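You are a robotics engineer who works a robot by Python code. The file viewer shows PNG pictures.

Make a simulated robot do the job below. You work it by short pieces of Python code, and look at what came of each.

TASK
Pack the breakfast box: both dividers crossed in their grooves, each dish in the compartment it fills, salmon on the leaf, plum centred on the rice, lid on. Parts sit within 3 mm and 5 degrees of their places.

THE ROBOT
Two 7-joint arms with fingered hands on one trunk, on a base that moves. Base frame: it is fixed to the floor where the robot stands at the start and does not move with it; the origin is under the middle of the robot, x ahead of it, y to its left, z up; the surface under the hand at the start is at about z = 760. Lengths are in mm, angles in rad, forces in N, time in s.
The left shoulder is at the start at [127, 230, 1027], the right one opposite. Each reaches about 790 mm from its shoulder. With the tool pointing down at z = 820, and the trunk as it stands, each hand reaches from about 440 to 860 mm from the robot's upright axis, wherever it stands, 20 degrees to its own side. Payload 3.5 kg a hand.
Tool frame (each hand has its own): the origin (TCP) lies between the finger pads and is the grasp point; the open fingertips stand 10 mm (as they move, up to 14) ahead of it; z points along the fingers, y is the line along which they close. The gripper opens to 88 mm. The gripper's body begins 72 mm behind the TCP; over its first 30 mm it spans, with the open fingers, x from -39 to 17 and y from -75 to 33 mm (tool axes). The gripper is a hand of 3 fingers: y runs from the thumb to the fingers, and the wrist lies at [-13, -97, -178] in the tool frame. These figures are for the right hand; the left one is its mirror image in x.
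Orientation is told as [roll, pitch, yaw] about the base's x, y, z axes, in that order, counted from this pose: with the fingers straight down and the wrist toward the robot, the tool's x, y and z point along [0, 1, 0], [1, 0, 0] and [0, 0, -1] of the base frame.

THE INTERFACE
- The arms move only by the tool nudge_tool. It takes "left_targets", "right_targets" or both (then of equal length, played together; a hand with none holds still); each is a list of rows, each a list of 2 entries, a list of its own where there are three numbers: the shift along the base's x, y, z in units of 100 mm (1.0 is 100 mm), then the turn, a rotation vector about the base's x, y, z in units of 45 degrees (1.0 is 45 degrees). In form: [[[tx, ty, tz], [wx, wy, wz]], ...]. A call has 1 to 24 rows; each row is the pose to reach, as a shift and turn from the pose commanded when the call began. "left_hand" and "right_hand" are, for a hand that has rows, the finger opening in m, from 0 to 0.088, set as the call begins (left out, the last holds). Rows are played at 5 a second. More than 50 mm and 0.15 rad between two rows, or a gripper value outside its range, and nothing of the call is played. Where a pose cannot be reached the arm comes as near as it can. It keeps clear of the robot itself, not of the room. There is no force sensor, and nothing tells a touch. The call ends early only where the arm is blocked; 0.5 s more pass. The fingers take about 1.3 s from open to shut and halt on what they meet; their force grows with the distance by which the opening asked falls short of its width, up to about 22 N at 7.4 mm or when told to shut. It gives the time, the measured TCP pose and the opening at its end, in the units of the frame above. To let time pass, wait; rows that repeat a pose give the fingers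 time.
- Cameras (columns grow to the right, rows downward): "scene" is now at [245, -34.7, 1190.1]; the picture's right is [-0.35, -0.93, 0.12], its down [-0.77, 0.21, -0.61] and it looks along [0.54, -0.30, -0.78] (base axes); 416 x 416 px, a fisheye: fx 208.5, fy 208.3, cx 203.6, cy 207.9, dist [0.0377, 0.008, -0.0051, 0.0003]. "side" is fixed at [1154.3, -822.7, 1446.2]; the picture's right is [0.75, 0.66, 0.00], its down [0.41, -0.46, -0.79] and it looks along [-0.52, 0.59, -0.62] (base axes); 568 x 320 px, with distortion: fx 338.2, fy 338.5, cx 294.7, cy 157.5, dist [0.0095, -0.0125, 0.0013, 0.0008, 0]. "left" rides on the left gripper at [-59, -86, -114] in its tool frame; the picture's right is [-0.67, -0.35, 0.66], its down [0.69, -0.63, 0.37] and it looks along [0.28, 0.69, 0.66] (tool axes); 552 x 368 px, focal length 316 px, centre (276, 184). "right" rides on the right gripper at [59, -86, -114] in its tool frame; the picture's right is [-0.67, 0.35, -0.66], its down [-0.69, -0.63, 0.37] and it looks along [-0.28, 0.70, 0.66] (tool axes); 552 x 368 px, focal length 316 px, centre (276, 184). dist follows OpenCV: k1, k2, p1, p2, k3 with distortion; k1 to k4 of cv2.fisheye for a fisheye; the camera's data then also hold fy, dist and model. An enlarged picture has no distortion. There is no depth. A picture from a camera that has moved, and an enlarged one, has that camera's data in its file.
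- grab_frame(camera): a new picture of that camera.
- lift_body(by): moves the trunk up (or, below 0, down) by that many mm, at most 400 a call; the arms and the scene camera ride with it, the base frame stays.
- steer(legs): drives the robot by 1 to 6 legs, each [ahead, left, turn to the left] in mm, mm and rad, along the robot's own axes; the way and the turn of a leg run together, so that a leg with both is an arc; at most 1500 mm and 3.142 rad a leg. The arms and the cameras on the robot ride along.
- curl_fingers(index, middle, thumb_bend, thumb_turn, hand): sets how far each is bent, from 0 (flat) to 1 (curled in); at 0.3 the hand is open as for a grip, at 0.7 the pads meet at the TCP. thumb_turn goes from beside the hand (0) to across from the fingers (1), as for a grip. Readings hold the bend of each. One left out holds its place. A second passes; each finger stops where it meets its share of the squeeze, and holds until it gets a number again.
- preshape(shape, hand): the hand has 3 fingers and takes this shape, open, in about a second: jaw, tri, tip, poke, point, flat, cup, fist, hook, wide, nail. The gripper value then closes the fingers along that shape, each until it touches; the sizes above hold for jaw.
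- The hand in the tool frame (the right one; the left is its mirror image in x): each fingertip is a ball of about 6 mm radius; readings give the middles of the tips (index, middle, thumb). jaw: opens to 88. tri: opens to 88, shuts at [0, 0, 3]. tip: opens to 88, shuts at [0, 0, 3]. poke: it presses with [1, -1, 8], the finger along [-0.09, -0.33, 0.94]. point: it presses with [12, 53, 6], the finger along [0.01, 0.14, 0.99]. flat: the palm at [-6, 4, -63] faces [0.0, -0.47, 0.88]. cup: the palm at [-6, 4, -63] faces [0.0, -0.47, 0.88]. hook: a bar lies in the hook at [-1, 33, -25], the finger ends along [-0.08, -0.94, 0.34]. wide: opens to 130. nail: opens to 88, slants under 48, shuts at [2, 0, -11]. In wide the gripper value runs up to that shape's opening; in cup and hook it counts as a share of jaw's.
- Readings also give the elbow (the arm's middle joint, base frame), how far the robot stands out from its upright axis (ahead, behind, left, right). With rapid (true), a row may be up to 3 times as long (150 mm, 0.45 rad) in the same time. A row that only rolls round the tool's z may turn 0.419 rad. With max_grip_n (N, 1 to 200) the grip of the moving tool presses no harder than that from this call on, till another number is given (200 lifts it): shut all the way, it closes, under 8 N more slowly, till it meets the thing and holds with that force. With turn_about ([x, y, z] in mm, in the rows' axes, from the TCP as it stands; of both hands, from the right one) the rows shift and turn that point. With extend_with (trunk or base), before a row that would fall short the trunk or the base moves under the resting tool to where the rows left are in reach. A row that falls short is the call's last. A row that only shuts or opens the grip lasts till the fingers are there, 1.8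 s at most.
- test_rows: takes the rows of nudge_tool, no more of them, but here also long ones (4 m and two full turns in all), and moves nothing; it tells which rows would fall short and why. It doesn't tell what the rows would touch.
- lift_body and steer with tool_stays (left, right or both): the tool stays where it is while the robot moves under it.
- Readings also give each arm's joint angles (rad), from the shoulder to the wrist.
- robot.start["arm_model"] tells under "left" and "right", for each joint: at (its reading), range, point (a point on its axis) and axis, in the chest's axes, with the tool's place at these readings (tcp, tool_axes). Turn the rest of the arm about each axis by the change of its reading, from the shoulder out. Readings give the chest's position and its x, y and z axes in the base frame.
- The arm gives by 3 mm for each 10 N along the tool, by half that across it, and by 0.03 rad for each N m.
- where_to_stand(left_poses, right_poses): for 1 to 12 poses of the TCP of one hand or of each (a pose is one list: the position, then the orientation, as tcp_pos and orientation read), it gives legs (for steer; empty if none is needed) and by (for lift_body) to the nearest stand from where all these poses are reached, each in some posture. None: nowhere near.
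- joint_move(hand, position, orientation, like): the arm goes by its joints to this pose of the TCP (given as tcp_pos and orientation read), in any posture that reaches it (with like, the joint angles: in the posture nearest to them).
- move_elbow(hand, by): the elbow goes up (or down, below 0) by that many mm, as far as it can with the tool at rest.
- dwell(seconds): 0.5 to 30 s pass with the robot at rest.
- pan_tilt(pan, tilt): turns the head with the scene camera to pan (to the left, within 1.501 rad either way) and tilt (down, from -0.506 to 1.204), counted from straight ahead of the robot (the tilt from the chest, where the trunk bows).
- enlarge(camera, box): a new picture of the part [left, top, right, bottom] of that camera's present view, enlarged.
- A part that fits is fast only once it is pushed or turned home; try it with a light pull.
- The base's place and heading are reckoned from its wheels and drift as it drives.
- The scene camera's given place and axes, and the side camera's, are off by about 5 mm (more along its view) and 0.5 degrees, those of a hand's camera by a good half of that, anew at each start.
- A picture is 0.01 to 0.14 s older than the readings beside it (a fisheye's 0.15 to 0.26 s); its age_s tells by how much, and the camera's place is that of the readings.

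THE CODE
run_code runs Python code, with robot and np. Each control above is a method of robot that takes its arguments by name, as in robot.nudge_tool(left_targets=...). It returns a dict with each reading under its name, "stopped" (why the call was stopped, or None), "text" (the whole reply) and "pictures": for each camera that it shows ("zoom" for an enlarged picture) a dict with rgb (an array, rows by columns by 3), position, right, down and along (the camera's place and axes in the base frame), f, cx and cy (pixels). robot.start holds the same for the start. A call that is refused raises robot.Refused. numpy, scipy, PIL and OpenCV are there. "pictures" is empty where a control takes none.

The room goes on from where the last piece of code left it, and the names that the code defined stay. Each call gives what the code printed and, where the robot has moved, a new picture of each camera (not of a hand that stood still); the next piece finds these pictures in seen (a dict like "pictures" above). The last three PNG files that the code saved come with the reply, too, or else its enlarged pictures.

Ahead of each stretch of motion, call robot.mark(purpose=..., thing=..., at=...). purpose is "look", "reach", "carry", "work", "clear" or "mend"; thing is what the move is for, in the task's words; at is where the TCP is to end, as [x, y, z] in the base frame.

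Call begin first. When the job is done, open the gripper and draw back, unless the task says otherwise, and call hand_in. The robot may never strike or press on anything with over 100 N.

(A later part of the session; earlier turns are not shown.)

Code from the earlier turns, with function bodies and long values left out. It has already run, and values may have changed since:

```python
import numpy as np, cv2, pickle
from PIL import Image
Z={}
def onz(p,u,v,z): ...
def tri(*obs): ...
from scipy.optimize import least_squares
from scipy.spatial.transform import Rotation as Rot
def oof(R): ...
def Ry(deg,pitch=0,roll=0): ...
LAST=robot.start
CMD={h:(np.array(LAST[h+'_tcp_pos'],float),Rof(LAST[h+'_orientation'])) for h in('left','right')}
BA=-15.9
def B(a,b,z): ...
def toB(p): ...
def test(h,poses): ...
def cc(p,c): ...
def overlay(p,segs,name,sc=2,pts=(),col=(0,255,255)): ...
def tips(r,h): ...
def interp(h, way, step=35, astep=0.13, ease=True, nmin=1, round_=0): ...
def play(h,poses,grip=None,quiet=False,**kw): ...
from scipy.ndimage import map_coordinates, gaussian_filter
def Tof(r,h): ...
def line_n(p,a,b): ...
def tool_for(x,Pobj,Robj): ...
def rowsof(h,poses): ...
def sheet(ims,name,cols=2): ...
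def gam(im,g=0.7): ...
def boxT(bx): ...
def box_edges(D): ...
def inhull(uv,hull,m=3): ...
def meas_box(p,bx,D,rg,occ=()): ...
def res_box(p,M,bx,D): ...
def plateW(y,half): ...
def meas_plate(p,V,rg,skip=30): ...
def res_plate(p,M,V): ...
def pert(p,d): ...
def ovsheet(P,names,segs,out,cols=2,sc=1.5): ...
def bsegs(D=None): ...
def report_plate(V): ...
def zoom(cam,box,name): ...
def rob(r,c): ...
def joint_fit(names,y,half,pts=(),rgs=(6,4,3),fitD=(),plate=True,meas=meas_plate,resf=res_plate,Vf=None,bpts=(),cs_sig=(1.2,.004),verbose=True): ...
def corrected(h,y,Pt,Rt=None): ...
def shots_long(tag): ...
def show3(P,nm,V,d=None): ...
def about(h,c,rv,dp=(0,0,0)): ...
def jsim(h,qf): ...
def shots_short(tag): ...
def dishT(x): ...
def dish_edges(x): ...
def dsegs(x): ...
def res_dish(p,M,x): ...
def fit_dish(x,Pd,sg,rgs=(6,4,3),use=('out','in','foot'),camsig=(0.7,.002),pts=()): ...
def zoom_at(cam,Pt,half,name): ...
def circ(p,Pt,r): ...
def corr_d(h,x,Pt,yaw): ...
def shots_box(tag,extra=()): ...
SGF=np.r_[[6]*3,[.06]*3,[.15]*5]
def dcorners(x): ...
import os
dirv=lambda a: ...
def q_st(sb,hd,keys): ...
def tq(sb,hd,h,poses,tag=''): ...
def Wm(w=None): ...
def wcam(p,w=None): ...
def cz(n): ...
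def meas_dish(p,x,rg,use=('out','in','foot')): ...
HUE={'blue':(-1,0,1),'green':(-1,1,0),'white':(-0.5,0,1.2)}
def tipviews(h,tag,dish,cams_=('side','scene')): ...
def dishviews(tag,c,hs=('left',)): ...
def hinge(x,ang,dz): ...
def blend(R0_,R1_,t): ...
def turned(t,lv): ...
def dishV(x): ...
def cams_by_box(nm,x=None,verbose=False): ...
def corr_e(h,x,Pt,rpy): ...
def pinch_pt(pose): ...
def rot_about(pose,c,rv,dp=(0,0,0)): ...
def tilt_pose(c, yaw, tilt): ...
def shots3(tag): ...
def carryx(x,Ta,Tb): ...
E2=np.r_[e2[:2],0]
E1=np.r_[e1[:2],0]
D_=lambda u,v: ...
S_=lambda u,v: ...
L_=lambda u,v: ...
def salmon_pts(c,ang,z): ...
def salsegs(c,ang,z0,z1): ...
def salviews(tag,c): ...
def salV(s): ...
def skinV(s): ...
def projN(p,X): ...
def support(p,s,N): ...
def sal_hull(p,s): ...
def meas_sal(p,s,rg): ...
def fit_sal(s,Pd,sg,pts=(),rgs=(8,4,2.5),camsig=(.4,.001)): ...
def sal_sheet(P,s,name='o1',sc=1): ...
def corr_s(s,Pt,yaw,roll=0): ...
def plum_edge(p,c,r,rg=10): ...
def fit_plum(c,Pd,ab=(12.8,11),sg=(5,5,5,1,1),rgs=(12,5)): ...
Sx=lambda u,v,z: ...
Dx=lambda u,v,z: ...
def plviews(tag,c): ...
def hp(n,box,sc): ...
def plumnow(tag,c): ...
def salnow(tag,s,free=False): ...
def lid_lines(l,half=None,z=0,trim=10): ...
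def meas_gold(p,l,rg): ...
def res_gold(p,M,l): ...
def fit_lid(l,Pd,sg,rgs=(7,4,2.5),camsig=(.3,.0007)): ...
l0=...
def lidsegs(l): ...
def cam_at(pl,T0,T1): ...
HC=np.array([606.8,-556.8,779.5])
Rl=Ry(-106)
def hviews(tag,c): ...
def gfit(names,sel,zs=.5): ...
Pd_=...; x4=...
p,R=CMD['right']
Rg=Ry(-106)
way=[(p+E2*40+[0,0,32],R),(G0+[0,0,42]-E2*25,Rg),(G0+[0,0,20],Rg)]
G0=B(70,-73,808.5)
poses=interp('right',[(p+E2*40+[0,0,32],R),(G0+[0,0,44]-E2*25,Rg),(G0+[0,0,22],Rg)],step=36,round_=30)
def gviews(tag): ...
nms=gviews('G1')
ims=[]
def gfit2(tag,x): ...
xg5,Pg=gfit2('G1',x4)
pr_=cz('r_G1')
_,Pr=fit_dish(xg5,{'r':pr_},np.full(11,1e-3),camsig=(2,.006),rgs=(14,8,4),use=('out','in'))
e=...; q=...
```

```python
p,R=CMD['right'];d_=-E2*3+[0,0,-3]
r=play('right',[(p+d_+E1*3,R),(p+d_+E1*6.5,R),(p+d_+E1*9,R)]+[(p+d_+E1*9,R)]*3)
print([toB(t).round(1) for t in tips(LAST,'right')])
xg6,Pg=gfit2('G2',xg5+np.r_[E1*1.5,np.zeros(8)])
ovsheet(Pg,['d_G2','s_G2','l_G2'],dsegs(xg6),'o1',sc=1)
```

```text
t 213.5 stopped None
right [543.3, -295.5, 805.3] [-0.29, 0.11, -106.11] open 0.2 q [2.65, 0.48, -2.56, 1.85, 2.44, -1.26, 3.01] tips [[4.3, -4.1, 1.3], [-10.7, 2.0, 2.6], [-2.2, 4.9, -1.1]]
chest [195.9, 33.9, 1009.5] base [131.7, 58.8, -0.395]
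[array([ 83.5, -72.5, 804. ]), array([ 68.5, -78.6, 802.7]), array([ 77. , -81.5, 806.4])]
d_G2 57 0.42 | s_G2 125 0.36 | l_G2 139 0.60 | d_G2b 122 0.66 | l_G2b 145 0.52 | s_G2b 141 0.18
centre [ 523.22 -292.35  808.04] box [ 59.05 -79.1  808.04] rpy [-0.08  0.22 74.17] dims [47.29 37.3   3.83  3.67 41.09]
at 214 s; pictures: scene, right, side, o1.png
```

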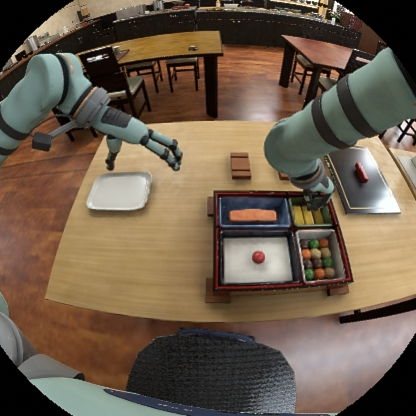

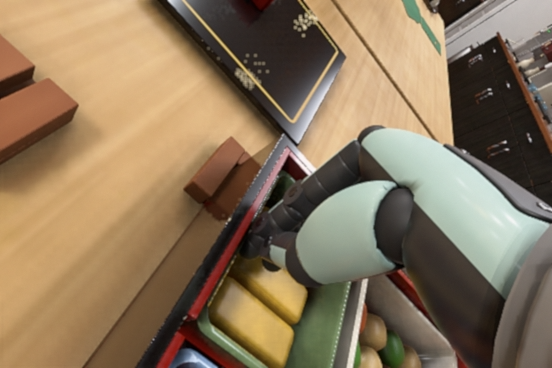

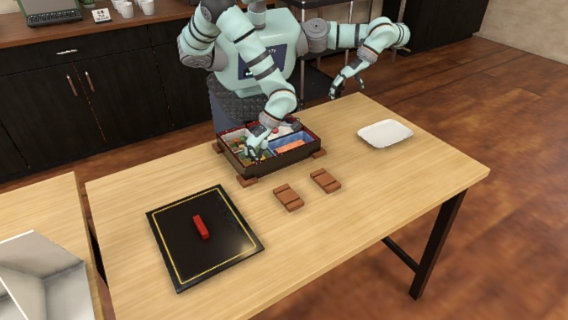

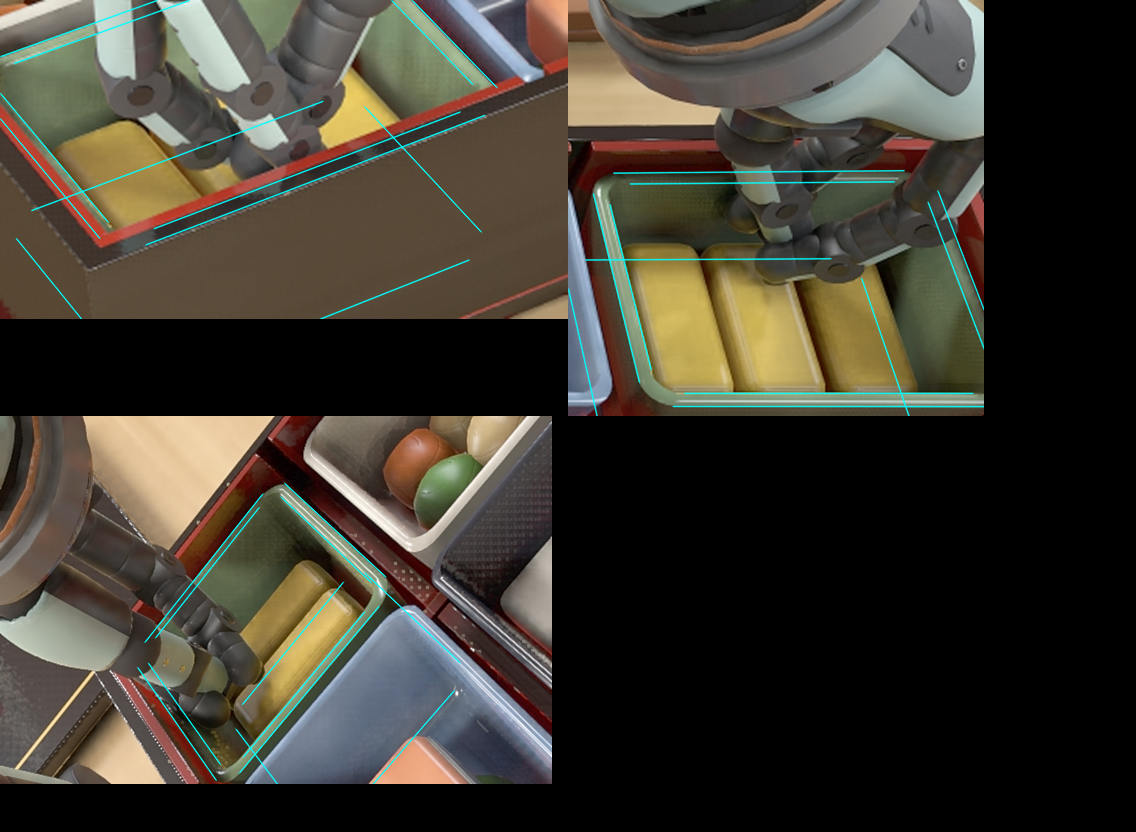

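```python
p,R=CMD['right']
robot.mark(purpose='clear',thing='green egg dish',at=(p+[0,0,40]).tolist())
r=play('right',[(p-E1*3+[0,0,3],R),(p-E1*4+[0,0,18],R),(p-E1*2+[0,0,38],R)])
GL=np.array([605.6,-554.6,786.3])
robot.mark(purpose='reach',thing='lid',at=GL.tolist())
poses=interp('right',[(p-E2*40+E1*25+[0,0,50],R),(GL+E2*30-E1*18+[0,0,58],Rl),(GL+[0,0,30],Rl)],step=38,round_=30)
r=play('right',poses+[(GL+[0,0,14],Rl),(GL+[0,0,4],Rl),(GL,Rl),(GL,Rl)],0.044)
nms=hviews('H2',HC+[0,0,3]);ims=[]
for n in nms:
    p_=cz(n);p_['rgb']=gam(p_['rgb'],.75);overlay(p_,sum([circ(p_,t,6) for t in tips(LAST,'right')],[]),'tmp',sc=1);ims.append(np.array(Image.open('tmp.png')))
os.remove('tmp.png');sheet(ims,'o3');print([((t-HC)@E1).round(1) for t in tips(LAST,'right')],[((t-HC)@E2).round(1) for t in tips(LAST,'right')],tips(LAST,'right')[:,2])
```

```text
t 214.8 stopped None
right [542.0, -295.6, 843.1] [-0.29, 0.11, -106.11] open 0.2 q [2.71, 0.55, -2.52, 1.87, 2.49, -1.38, 3.0] tips [[4.3, -4.1, 1.3], [-10.9, 2.6, 2.4], [-1.5, 6.3, -0.9]]
chest [195.8, 34.0, 1010.0] base [131.7, 58.8, -0.395]
t 218.6 stopped None
right [605.8, -555.6, 786.2] [-0.29, 0.11, -106.11] open 44.1 q [2.08, 0.96, -2.18, 1.16, 2.03, -1.57, 2.52] tips [[5.3, 27.9, 3.0], [-8.7, 28.4, 2.7], [-0.8, -28.6, 2.0]]
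chest [196.5, 33.2, 1009.4] base [131.7, 58.8, -0.395]
[np.float64(3.9), np.float64(-10.1), np.float64(-2.0)] [np.float64(-27.0), np.float64(-27.5), np.float64(29.5)] [783.12 783.49 784.26]
at 219 s; pictures: scene, right, side, o3.png
```

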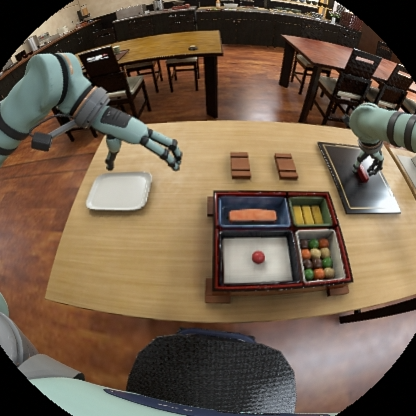

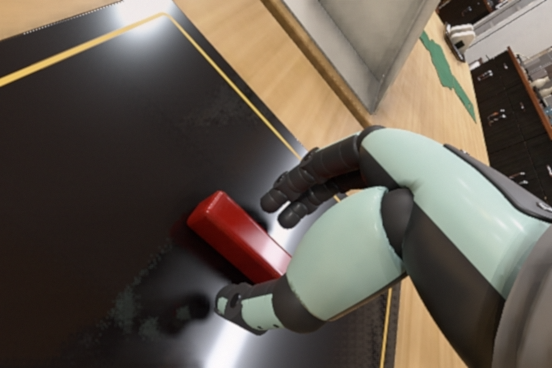

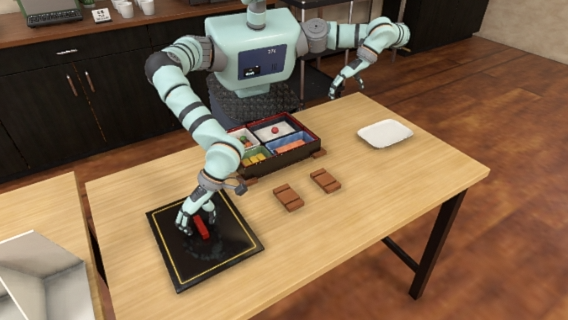

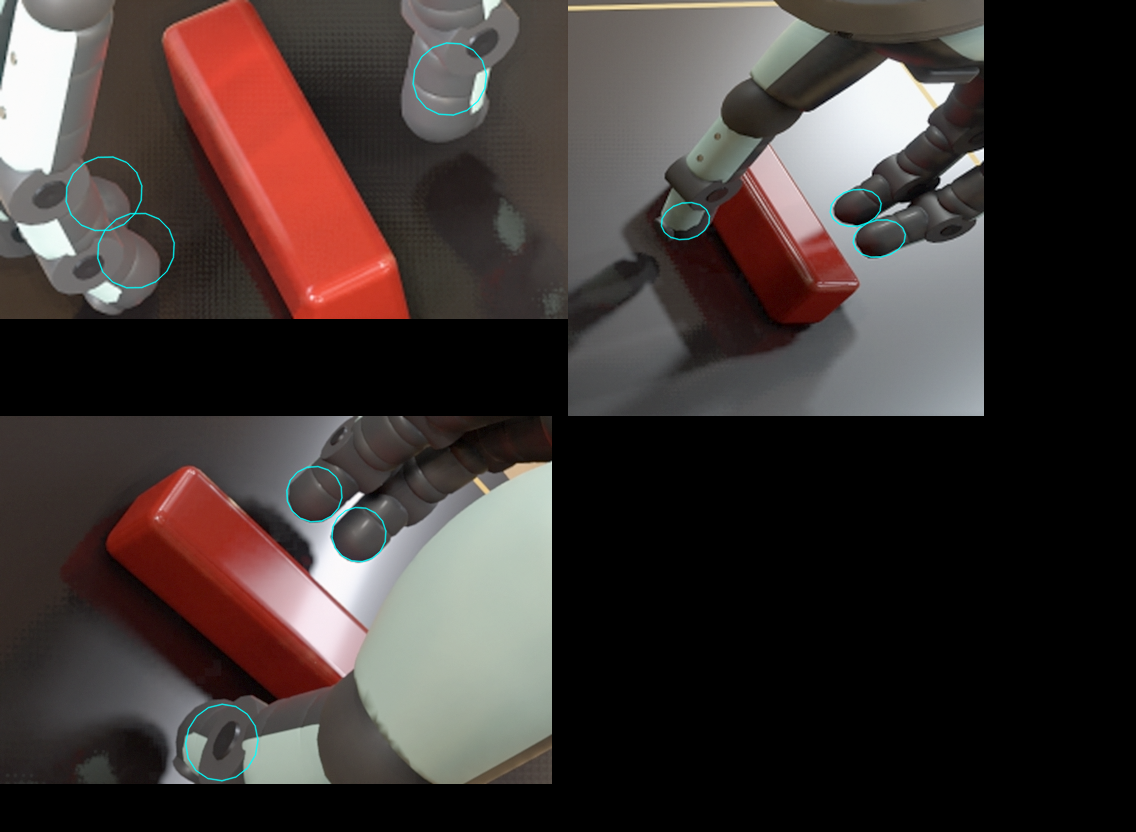

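```python
pd2,ps2,pr2=[cz(n) for n in nms]
H_=[]
for o in [[(pd2,168,32),(ps2,289,284)],[(pd2,312,296),(pr2,0,0)]][:1]:
    q,e=tri(*o);print('near right corner',((q-HC)@E1).round(1),((q-HC)@E2).round(1),q[2].round(1),e)
for nme,o in [('near left',[(pd2,247,3),(ps2,246,287),(pr2,156,104)]),('near right',[(pd2,168,32),(ps2,289,284),(pr2,192,54)]),('index',[(pd2,123,270),(ps2,286,207),(pr2,357,120)]),('middle',[(pd2,94,212),(ps2,310,238),(pr2,313,78)]),('thumb',[(pd2,440,104),(ps2,114,220),(pr2,214,326)])]:
    q,e=tri(*o);print(nme,((q-HC)@E1).round(1),((q-HC)@E2).round(1),q[2].round(1),e)
for u,v in [(312,296),(388,262),(168,32),(247,3)]:
    q=onz(pd2,u,v,788.4);print(((q-HC)@E1).round(1),((q-HC)@E2).round(1))
```

```text
near right corner -33.6 -7.0 788.1 [0.5, 0.5]
near left -6.1 -1.4 783.0 [23.6, 19.8, 34.0]
near right -5.8 -14.8 784.1 [23.7, 19.6, 34.0]
index -0.9 -26.3 783.4 [6.7, 4.1, 8.2]
middle -3.8 -31.3 780.3 [4.9, 2.6, 6.1]
thumb -0.6 28.1 781.9 [1.6, 1.1, 1.7]
32.8 -7.1
32.9 5.6
-33.7 -7.3
-32.7 6.2
at 219 s; pictures: none, as the robot has not moved
```

```python
p,R=CMD['right'];w=(p+E1*0.9-E2*0.4+[0,0,-1.5],R)
r=play('right',[w],0.018,max_grip_n=200)
r=play('right',[w],0.0)
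T_grip=Tof(LAST,'right')
robot.mark(purpose='carry',thing='lid',at=B(0,0,838).tolist())
r=play('right',[(w[0]+[0,0,z],R) for z in (3,10,20,28,30,30)])
def lidviews(tag,c):
    zoom_at('side',c,80,'d_'+tag);zoom_at('scene',c,62,'s_'+tag);zoom('right',[0,0,552,368],'r_'+tag);return [k+'_'+tag for k in 'dsr']
def carryl(l,Ta,Tb): return carryx(l,Ta,Tb)
l1=carryl(l0,T_grip,Tof(LAST,'right'))
nms=lidviews('L1',l1[:3])
l1,P2=fit_lid(l1,{n:cz(n) for n in nms},np.r_[4,4,4,.04,.04,.04,.2,.2],rgs=(9,5,2.5),camsig=(1,.002))
ovsheet(P2,nms,lid_lines(l1,trim=0),'o1',sc=1)
```

```text
t 219.2 stopped None
right [606.4, -555.3, 783.4] [-0.29, 0.23, -106.11] open 25.9 q [2.07, 0.96, -2.18, 1.15, 2.03, -1.56, 2.51] tips [[4.8, 16.5, 2.7], [-8.9, 17.7, 2.6], [0.5, -18.1, 2.3]]
chest [196.6, 33.1, 1009.4] base [131.7, 58.8, -0.395]
t 220.2 stopped None
right [605.9, -555.6, 783.5] [-0.29, 0.11, -106.11] open 16.9 q [2.07, 0.96, -2.18, 1.15, 2.03, -1.56, 2.52] tips [[7.0, 11.9, 1.5], [-9.5, 12.7, 1.6], [0.8, -11.3, 0.6]]
chest [196.4, 33.1, 1009.4] base [131.7, 58.8, -0.395]
t 221.5 stopped None
right [608.7, -554.6, 813.1] [-0.29, 0.23, -106.11] open 15.3 q [2.12, 0.98, -2.17, 1.17, 2.06, -1.62, 2.51] tips [[7.3, 10.5, 2.2], [-9.5, 12.7, 1.6], [0.3, -10.8, 1.8]]
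chest [196.8, 32.8, 1009.4] base [131.7, 58.8, -0.395]
d_L1 187 0.05 | s_L1 102 0.11 | r_L1 79 0.06
centre [ 607.18 -556.46  799.36] box [ 212.15 -310.1   799.36] rpy [  0.85  -2.23 -11.52] gold [121.71  91.52]
at 222 s; pictures: scene, right, side, o1.png
```

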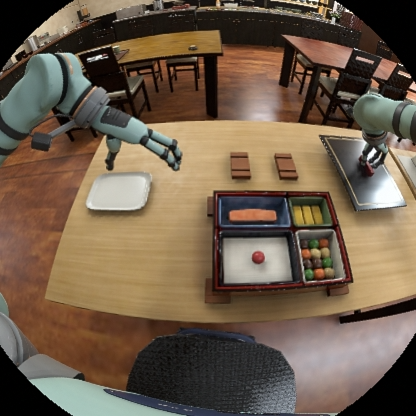

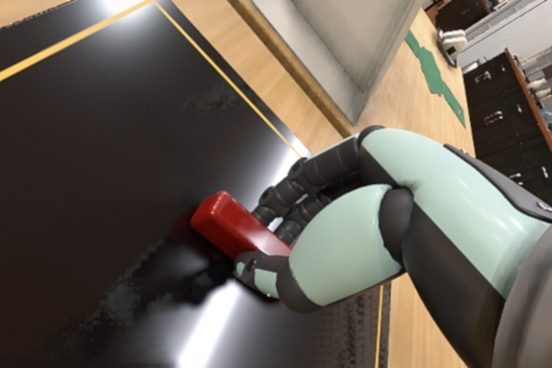

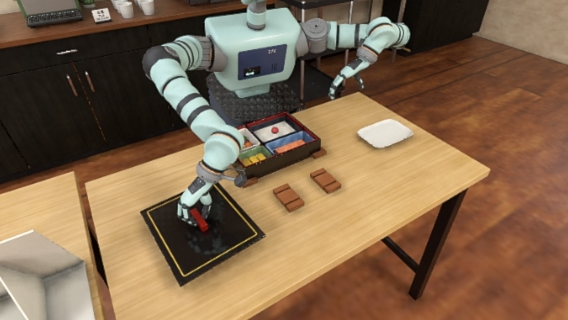

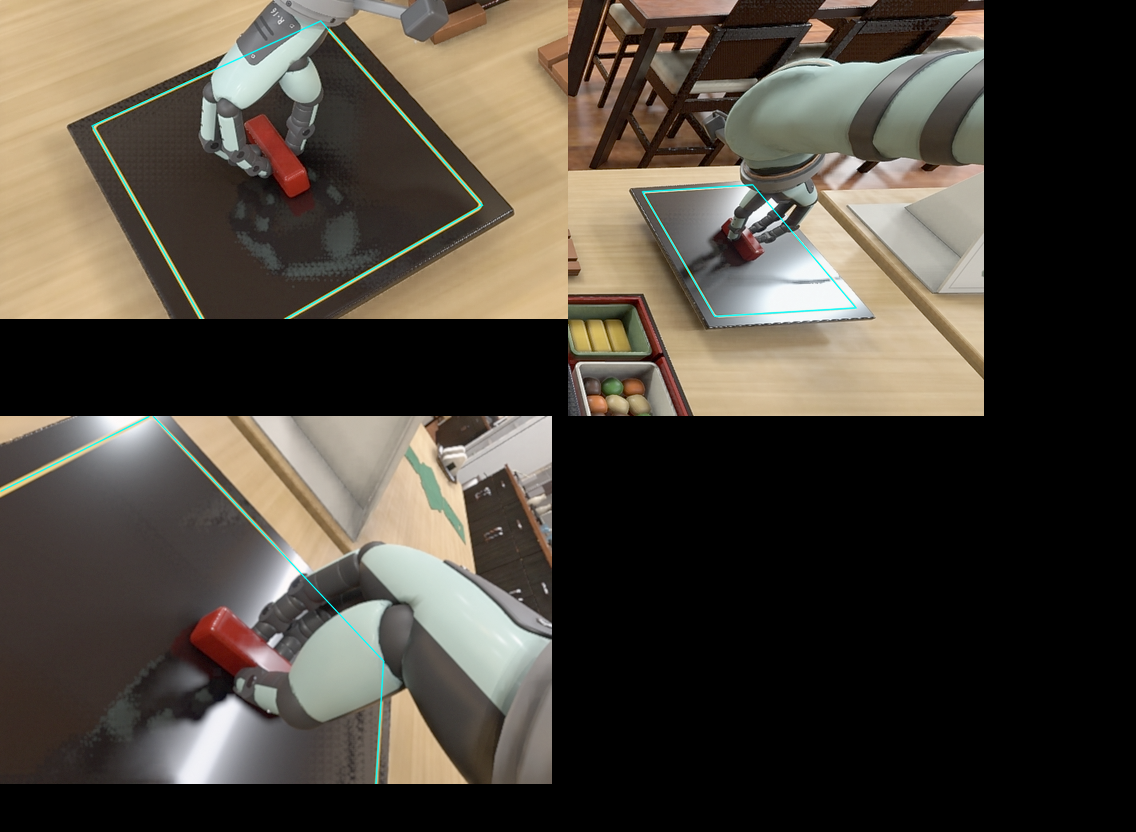

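```python
p,R=CMD['right']
tg=corr_e('right',l1,B(0,0,843),[0,0,BA+90]);print(tg[0],np.degrees(oof(tg[1])))
way=[(p+[-8,5,52],blend(R,tg[1],.08)),((p+tg[0])/2*[1,1,0]+[0,0,882],blend(R,tg[1],.55)),(tg[0]+(p-tg[0])*[.06,.06,0]+[0,0,16],blend(R,tg[1],.97)),tg]
poses=interp('right',way,step=28,astep=.095,round_=36);print(len(poses))
t_=test('right',poses[:24])
low=[]
for q in poses:
    l=carryl(l1,CMD['right'],q);c=np.array([s[0] for s in lid_lines(l,(137,107),-9,0)]);low.append((c[:,2].min().round(0),np.array([toB(x)[1] for x in c]).max().round(0)))
print([(int(a),int(b)) for a,b in low])
```

```text
[ 486.76 -200.18  858.45] [ -2.16  -1.02 -20.38]
18
every row is in reach
right fingertips at the last pose, as now bent (base frame): [[500.0, -198.0, 856.0], [496.0, -214.0, 857.0], [477.0, -197.0, 857.0]]
[(798, -188), (823, -173), (837, -148), (841, -120), (843, -92), (846, -66), (848, -41), (851, -18), (853, 4), (854, 25), (854, 44), (853, 62), (852, 78), (851, 92), (851, 106), (847, 119), (839, 132), (834, 137)]
at 222 s; pictures: scene, side
```

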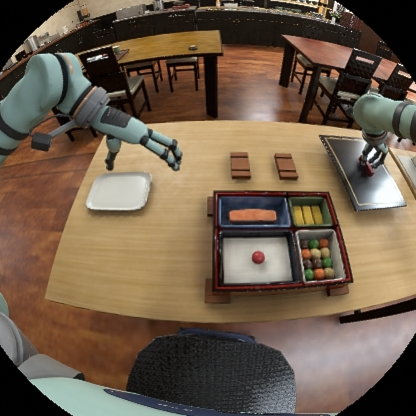

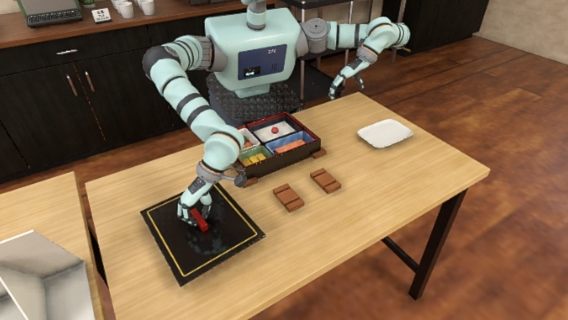

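```python
T_before=Tof(LAST,'right')
r=play('right',poses+[poses[-1]]*3)
l2=carryl(l1,T_before,Tof(LAST,'right'));print(toB(l2[:3]),Rot.from_rotvec(l2[3:6]).as_euler('xyz',degrees=True))
def lidshots(tag):
    out=[]
    for cam,box,n in [('side',[205,100,335,190],'d_%s'),('side',[235,145,285,185],'d_%sa'),('side',[290,120,335,160],'d_%sb'),('side',[208,120,250,165],'d_%sc'),('scene',[195,170,370,310],'s_%s'),('scene',[200,250,260,305],'s_%sa'),('scene',[305,250,365,305],'s_%sb'),('scene',[200,170,260,225],'s_%sc'),('left',[215,0,490,240],'l_%s'),('left',[400,0,500,90],'l_%sa'),('left',[255,140,345,230],'l_%sb'),('right',[0,0,552,368],'r_%s')]:
        zoom(cam,box,n%tag);out.append(n%tag)
    return out
nms=lidshots('L2')
sheet([gam(Z[n]['rgb'],.65) for n in ['d_L2','s_L2','l_L2','r_L2']],'o1');sheet([gam(Z[n]['rgb'],.55) for n in ['d_L2a','s_L2a','l_L2a','l_L2b']],'o2')
```

```text
t 226.2 stopped None
right [486.4, -198.0, 858.0] [-2.35, -0.86, -20.34] open 14.1 q [2.8, 0.87, -2.3, 2.52, 1.38, -1.1, 2.52] tips [[7.3, 10.5, 2.2], [-9.0, 11.9, 2.1], [1.1, -11.5, 0.7]]
chest [195.4, 33.2, 1011.0] base [131.7, 58.8, -0.395]
[  0.14  -0.08 844.35] [-0.07 -0.09 74.26]
at 226 s; pictures: scene, right, side, o1.png, o2.png
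```

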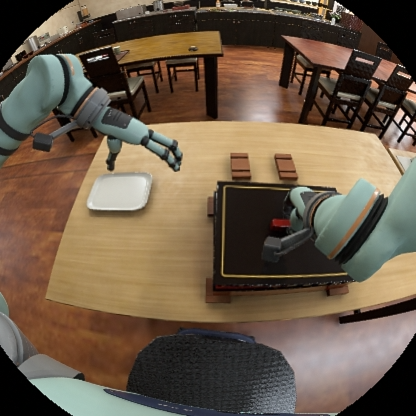

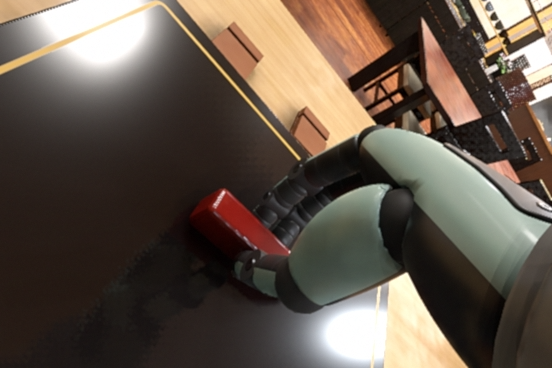

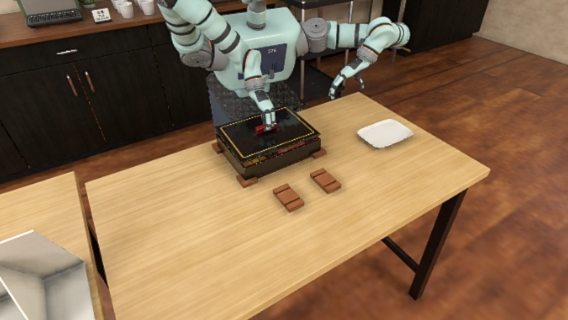

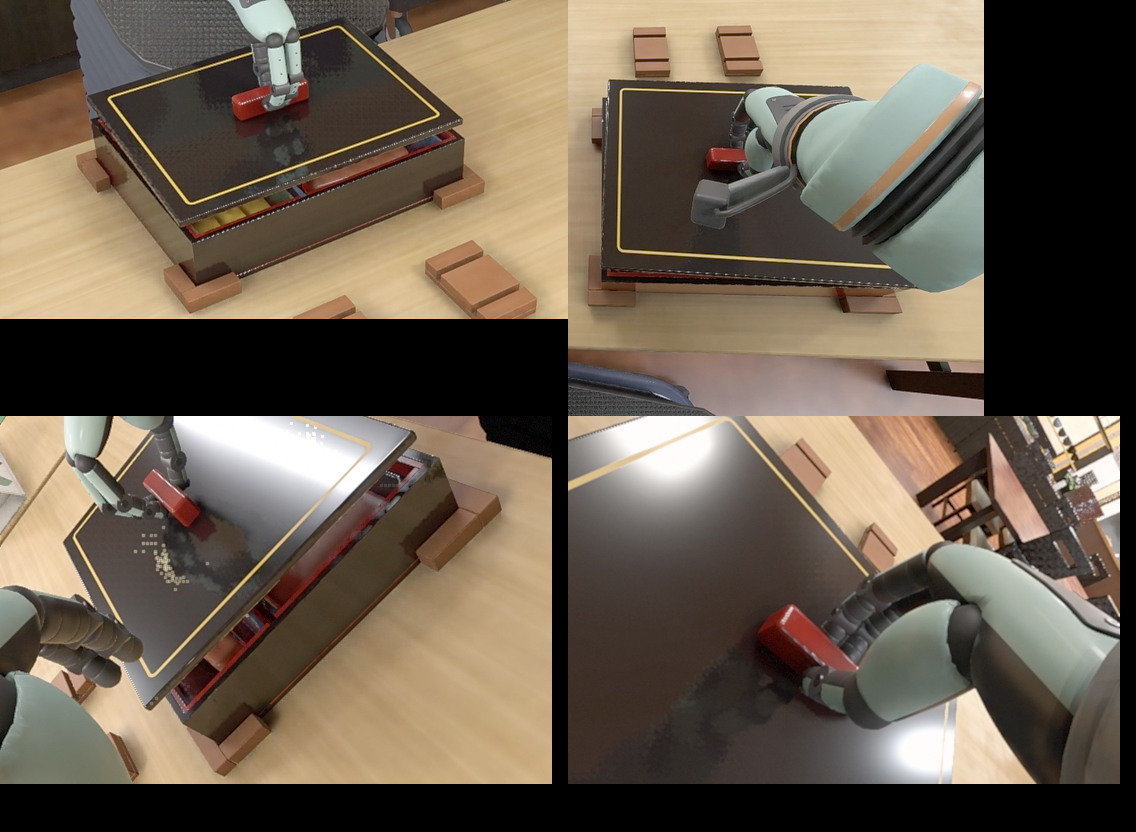

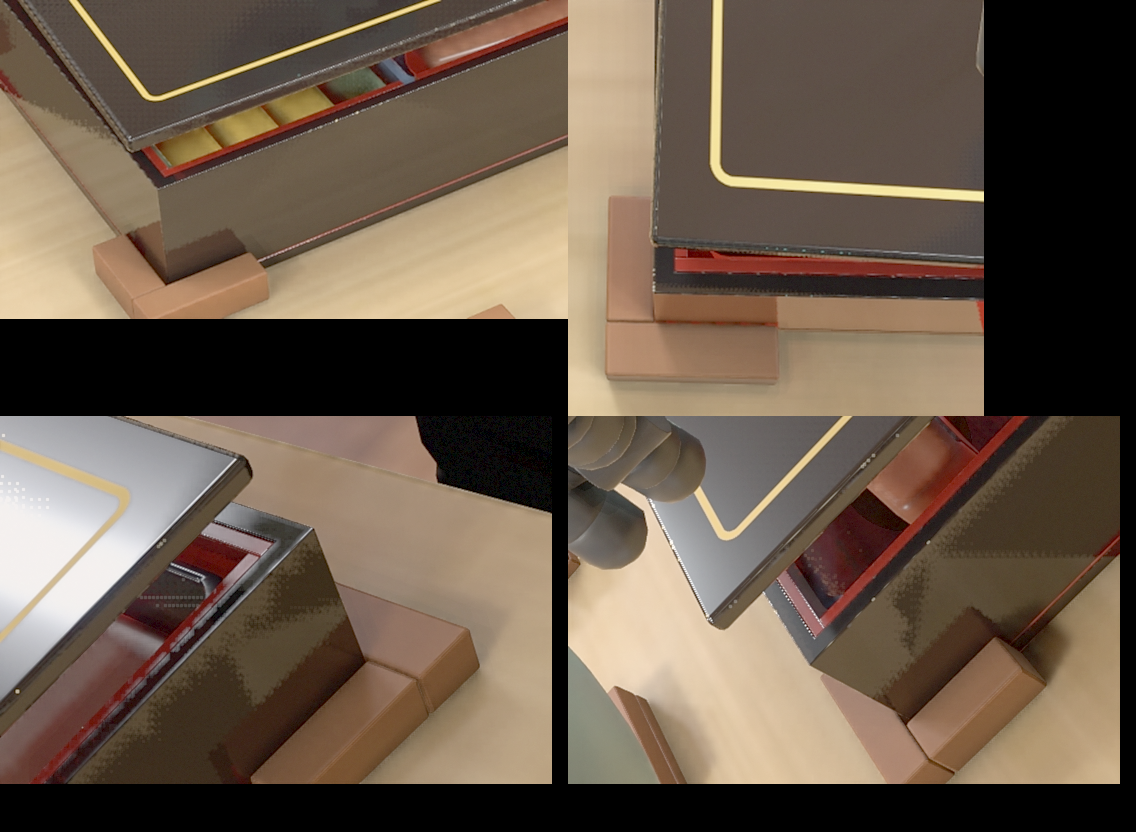

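```python
def lidV(l,m=2.0):
    o,R=dishT(l);return np.array([o+R@[s*(136.8+m),u*(106.8+m),z] for s in(-1,1) for u in(-1,1) for z in(1,-6)])
def lidnow(tag,l,rgs=(8,4,2.5),sheets=True):
    nms=['d_%s','d_%sa','d_%sb','d_%sc','s_%s','s_%sa','s_%sb','s_%sc','l_%s','l_%sa','l_%sb'];nms=[n%tag for n in nms]
    l_,_=fit_lid(l,{n:cz(n) for n in nms if n[0]!='l'},np.r_[4,4,4,.04,.04,.04,.1,.1],rgs=rgs[:2],camsig=(.3,.0007))
    y_,V_,P,d_=joint_fit(nms,np.zeros(6),None,plate=True,Vf=lambda y:lidV(l_),meas=lambda *a:[],rgs=(5,3),verbose=True)
    l_,P2=fit_lid(l_,P,np.r_[4,4,4,.04,.04,.04,.3,.3],rgs=rgs[1:],camsig=(.3,.0007))
    return l_,P2
l2,P2=lidnow('L2',l2)
ovsheet(P2,['d_L2a','s_L2a','l_L2a','l_L2b','d_L2b','s_L2c'],lid_lines(l2,trim=0)+bsegs()+lid_lines(l2,(136.8,106.8),-5,0),'o1',sc=1)
```

```text
d_L2 227 0.13 | d_L2a 43 0.20 | d_L2b 55 0.06 | d_L2c 93 0.13 | s_L2 162 0.19 | s_L2a 29 0.13 | s_L2b 24 0.10 | s_L2c 49 0.03
centre [ 488.6  -202.21  843.79] box [  1.06  -1.89 843.79] rpy [ 0.26 -0.99 72.03] gold [121.69  91.55]
d_L2 167 0.49 0  | d_L2a 85 0.17 0  | d_L2b 49 0.36 0  | d_L2c 59 0.21 0  | s_L2 45 0.1 0  | s_L2a 39 0.14 0  | s_L2b 9 0.04 0  | s_L2c 14 0.07 0  | l_L2 107 0.5 0  | l_L2a 32 0.37 0  | l_L2b 35 0.4 0  | 
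{'d': [-0.05, -0.08, -0.09, -0.01, -0.02, 0.05], 'l': [-1.14, 0.15, -1.08, 0.05, -0.2, -0.09], 's': [0.53, -0.17, 0.01, 0.04, 0.14, 0.01]} {}
d_L2 227 0.12 | d_L2a 45 0.19 | d_L2b 56 0.06 | d_L2c 95 0.08 | s_L2 162 0.20 | s_L2a 29 0.09 | s_L2b 24 0.04 | s_L2c 49 0.09 | l_L2 150 0.17 | l_L2a 17 1.82 | l_L2b 15 0.16
centre [ 487.66 -202.98  844.57] box [  0.36  -2.89 844.57] rpy [ 0.33 -0.99 72.  ] gold [121.59  91.49]
at 226 s; pictures: o1.png
```

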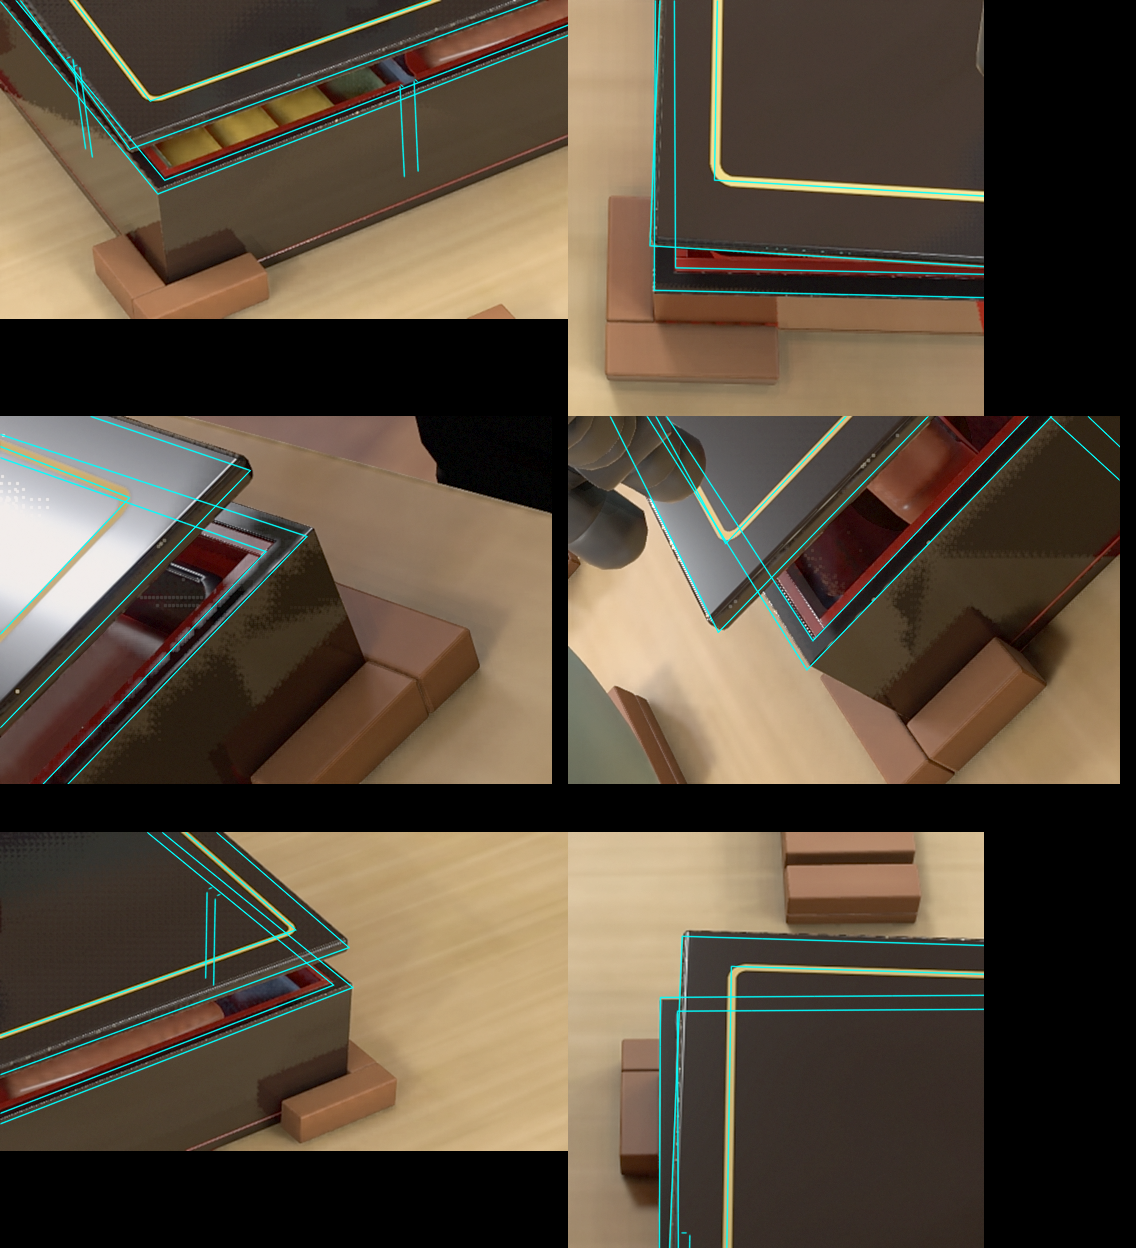

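```python
def nrmimg(rgb):
    g=np.log(rgb.astype(np.float32).mean(2)+12);h=gaussian_filter(g,.8)-gaussian_filter(g,4);s=np.sqrt(gaussian_filter(h*h,8))+.02
    return (h/s).astype(np.float32)
def bp(p,uv,z):
    D=np.array(p['along'])+np.outer((uv[:,0]-p['cx'])/p['f'],p['right'])+np.outer((uv[:,1]-p['cy'])/p['f'],p['down']);o=np.array(p['position']);return o+D*((z-o[2])/D[:,2])[:,None]
def match(A,Bp,l,z=772,hw=9,sr=7):
    H,W=Bp['rgb'].shape[:2];c=np.array([[0,0],[W,0],[W,H],[0,H]],float)*.6+[W*.2,H*.2]
    Hm=cv2.getPerspectiveTransform(projN(A,bp(Bp,c,z))[0].astype(np.float32),c.astype(np.float32))
    Aw=cv2.warpPerspective(A['rgb'],Hm,(W,H),flags=cv2.INTER_CUBIC);ok=cv2.erode(cv2.warpPerspective(np.ones(A['rgb'].shape[:2],np.uint8),Hm,(W,H),flags=cv2.INTER_NEAREST),np.ones((2*hw+5,)*2,np.uint8),borderValue=0)
    m=np.zeros((H,W),np.uint8)
    if l is not None: cv2.fillConvexPoly(m,cv2.convexHull(projN(Bp,lidV(l))[0].astype(np.float32)).astype(np.int32),1)
    ok[cv2.dilate(m,np.ones((2*hw+1,)*2,np.uint8))>0]=0;b=hw+sr+1;ok[:b]=0;ok[-b:]=0;ok[:,:b]=0;ok[:,-b:]=0
    fa,fb=nrmimg(Aw),nrmimg(Bp['rgb']);gs=np.log(gaussian_filter(Aw.astype(np.float32).mean(2),1)+12)
    pts=cv2.goodFeaturesToTrack(gs,120,.01,7,mask=ok,blockSize=7);out=[]
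    if pts is None: return out
    for u,v in pts[:,0].astype(int):
        X=bp(Bp,np.array([[u,v]],float),z)[0];tb=toB(X)
        if not(-150<tb[0]<290 and abs(tb[1])<190): continue
        sc=cv2.matchTemplate(fb[v-hw-sr:v+hw+sr+1,u-hw-sr:u+hw+sr+1],fa[v-hw:v+hw+1,u-hw:u+hw+1],cv2.TM_CCOEFF_NORMED);j,i=np.unravel_index(sc.argmax(),sc.shape)
        if sc[j,i]<.85 or min(i,j)==0 or max(i,j)==2*sr: continue
        s3=sc[j-1:j+2,i-1:i+2];Hs=np.array([[s3[1,0]-2*s3[1,1]+s3[1,2],(s3[2,2]-s3[2,0]-s3[0,2]+s3[0,0])/4],[0,s3[0,1]-2*s3[1,1]+s3[2,1]]]);Hs[1,0]=Hs[0,1]
        if np.linalg.eigvalsh(-Hs).min()<.03: continue
        d=-np.linalg.solve(Hs,[(s3[1,2]-s3[1,0])/2,(s3[2,1]-s3[0,1])/2])
        if np.abs(d).max()<1: out.append((X,np.array([u+i-sr,v+j-sr])+d))
    return out
def register(refs,names,l,sig=(1.0,.003)):
    base={n:cz(n) for n in names};c=np.zeros(6);sg=np.array([sig[0]]*3+[sig[1]]*3)
    for it in range(2):
        M={n:sum([match(A,cc(base[n],c),l,sr=9 if it==0 else 4) for A in refs if .45<A['f']/base[n]['f']<2.2],[]) for n in names}
        def res(c): return np.concatenate([(projN(cc(base[n],c),np.array([m[0] for m in M[n]]))[0]-np.array([m[1] for m in M[n]])).ravel() for n in names if M[n]])
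        c=least_squares(lambda c:np.r_[rob(res(c)/.3,1)*.5,c/sg],c,x_scale=sg).x
    print(names[0][0],{n:len(M[n]) for n in names},np.median(np.abs(res(c))).round(2),c[:3].round(2),np.degrees(c[3:]).round(3))
    return {n:cc(base[n],c) for n in names}
REF={}
ns=['s_all','s_nB','s_nRi','s_nG','s_nW'];y_,V_,Pq,d_=joint_fit(ns,np.zeros(6),None,plate=False,Vf=lambda y:None,meas=lambda *a:[],rgs=(5,3),verbose=True);REF['s']=[Pq[n] for n in ns]
ns=['l_all','l_nG'];y_,V_,Pq,d_=joint_fit(ns,np.zeros(6),None,plate=False,Vf=lambda y:None,meas=lambda *a:[],rgs=(6,4,3),verbose=True,cs_sig=(2,.006));REF['l']=[Pq[n] for n in ns]
ns=['d_j1','d_j1W','d_j1c','d_h1','d_h1b'];y_,V_,Pq,d_=joint_fit(ns,np.zeros(6),None,plate=False,Vf=lambda y:None,meas=lambda *a:[],rgs=(5,3),verbose=True);REF['d']=[Pq[n] for n in ns]
ovsheet({'a':REF['s'][0],'b':REF['l'][0],'c':REF['d'][0],'d':REF['d'][2]},list('abcd'),bsegs(),'o2',sc=1.45)
def lidnow(tag,l,rgs=(8,4,2.5)):
    P={}
    l_,_=fit_lid(l,{n%tag:cz(n%tag) for n in ['d_%s','d_%sa','s_%s','s_%sa']},np.r_[4,4,4,.04,.04,.04,.1,.1],rgs=rgs[:2],camsig=(.3,.0007))
    for k,ns in [('d',['d_%s','d_%sa','d_%sb','d_%sc']),('s',['s_%s','s_%sa','s_%sb','s_%sc']),('l',['l_%s','l_%sa','l_%sb'])]:
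        P.update(register(REF[k],[n%tag for n in ns],l_,sig=(2,.006) if k=='l' else (1,.003)))
    return fit_lid(l_,P,np.r_[4,4,4,.04,.04,.04,.3,.3],rgs=rgs[1:],camsig=(.15,.0003))
l2,P2=lidnow('L2',l2)
ovsheet(P2,['d_L2a','s_L2a','l_L2a','l_L2b','d_L2b','s_L2c'],lid_lines(l2,trim=0)+bsegs()+lid_lines(l2,(136.8,106.8),-5,0),'o1',sc=1)
```

```text
s_all 521 0.18 0  | s_nB 186 0.14 0  | s_nRi 173 0.13 0  | s_nG 156 0.13 0  | s_nW 168 0.13 0  | 
{'s': [1.64, 0.1, -0.03, 0.06, -0.0, 0.04]} {}
l_all 389 0.31 0  | l_nG 100 0.27 0  | 
{'l': [-2.6, 1.16, 2.02, -0.06, -0.13, -0.08]} {}
d_j1 394 0.27 0  | d_j1W 286 0.19 0  | d_j1c 212 0.19 0  | d_h1 403 0.29 0  | d_h1b 351 0.17 0  | 
{'d': [-1.99, -1.67, 0.4, -0.08, 0.08, -0.0]} {}
d_L2 227 0.07 | d_L2a 43 0.12 | s_L2 162 0.17 | s_L2a 29 0.14
centre [ 488.62 -202.19  843.96] box [  1.08  -1.87 843.96] rpy [ 0.3  -1.04 72.07] gold [121.61  91.52]
d {'d_L2': 121, 'd_L2a': 70, 'd_L2b': 64, 'd_L2c': 79} 0.25 [-1.76 -0.82  1.  ] [-0.04  0.06  0.  ]
s {'s_L2': 17, 's_L2a': 6, 's_L2b': 28, 's_L2c': 16} 0.15 [0.75 0.05 0.56] [0.07 0.1  0.02]
l {'l_L2': 46, 'l_L2a': 0, 'l_L2b': 0} 0.1 [-2.92  1.04  1.29] [-0.01 -0.1  -0.03]
d_L2 227 0.18 | d_L2a 45 0.17 | d_L2b 56 0.14 | d_L2c 95 0.07 | s_L2 162 0.23 | s_L2a 29 0.14 | s_L2b 24 0.09 | s_L2c 49 0.10 | l_L2 150 0.22 | l_L2a 18 0.29 | l_L2b 15 0.12
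centre [ 488.59 -203.37  843.8 ] box [  1.37  -3.01 843.8 ] rpy [ 0.14 -1.04 71.95] gold [121.43  91.42]
at 226 s; pictures: o2.png, o1.png
```

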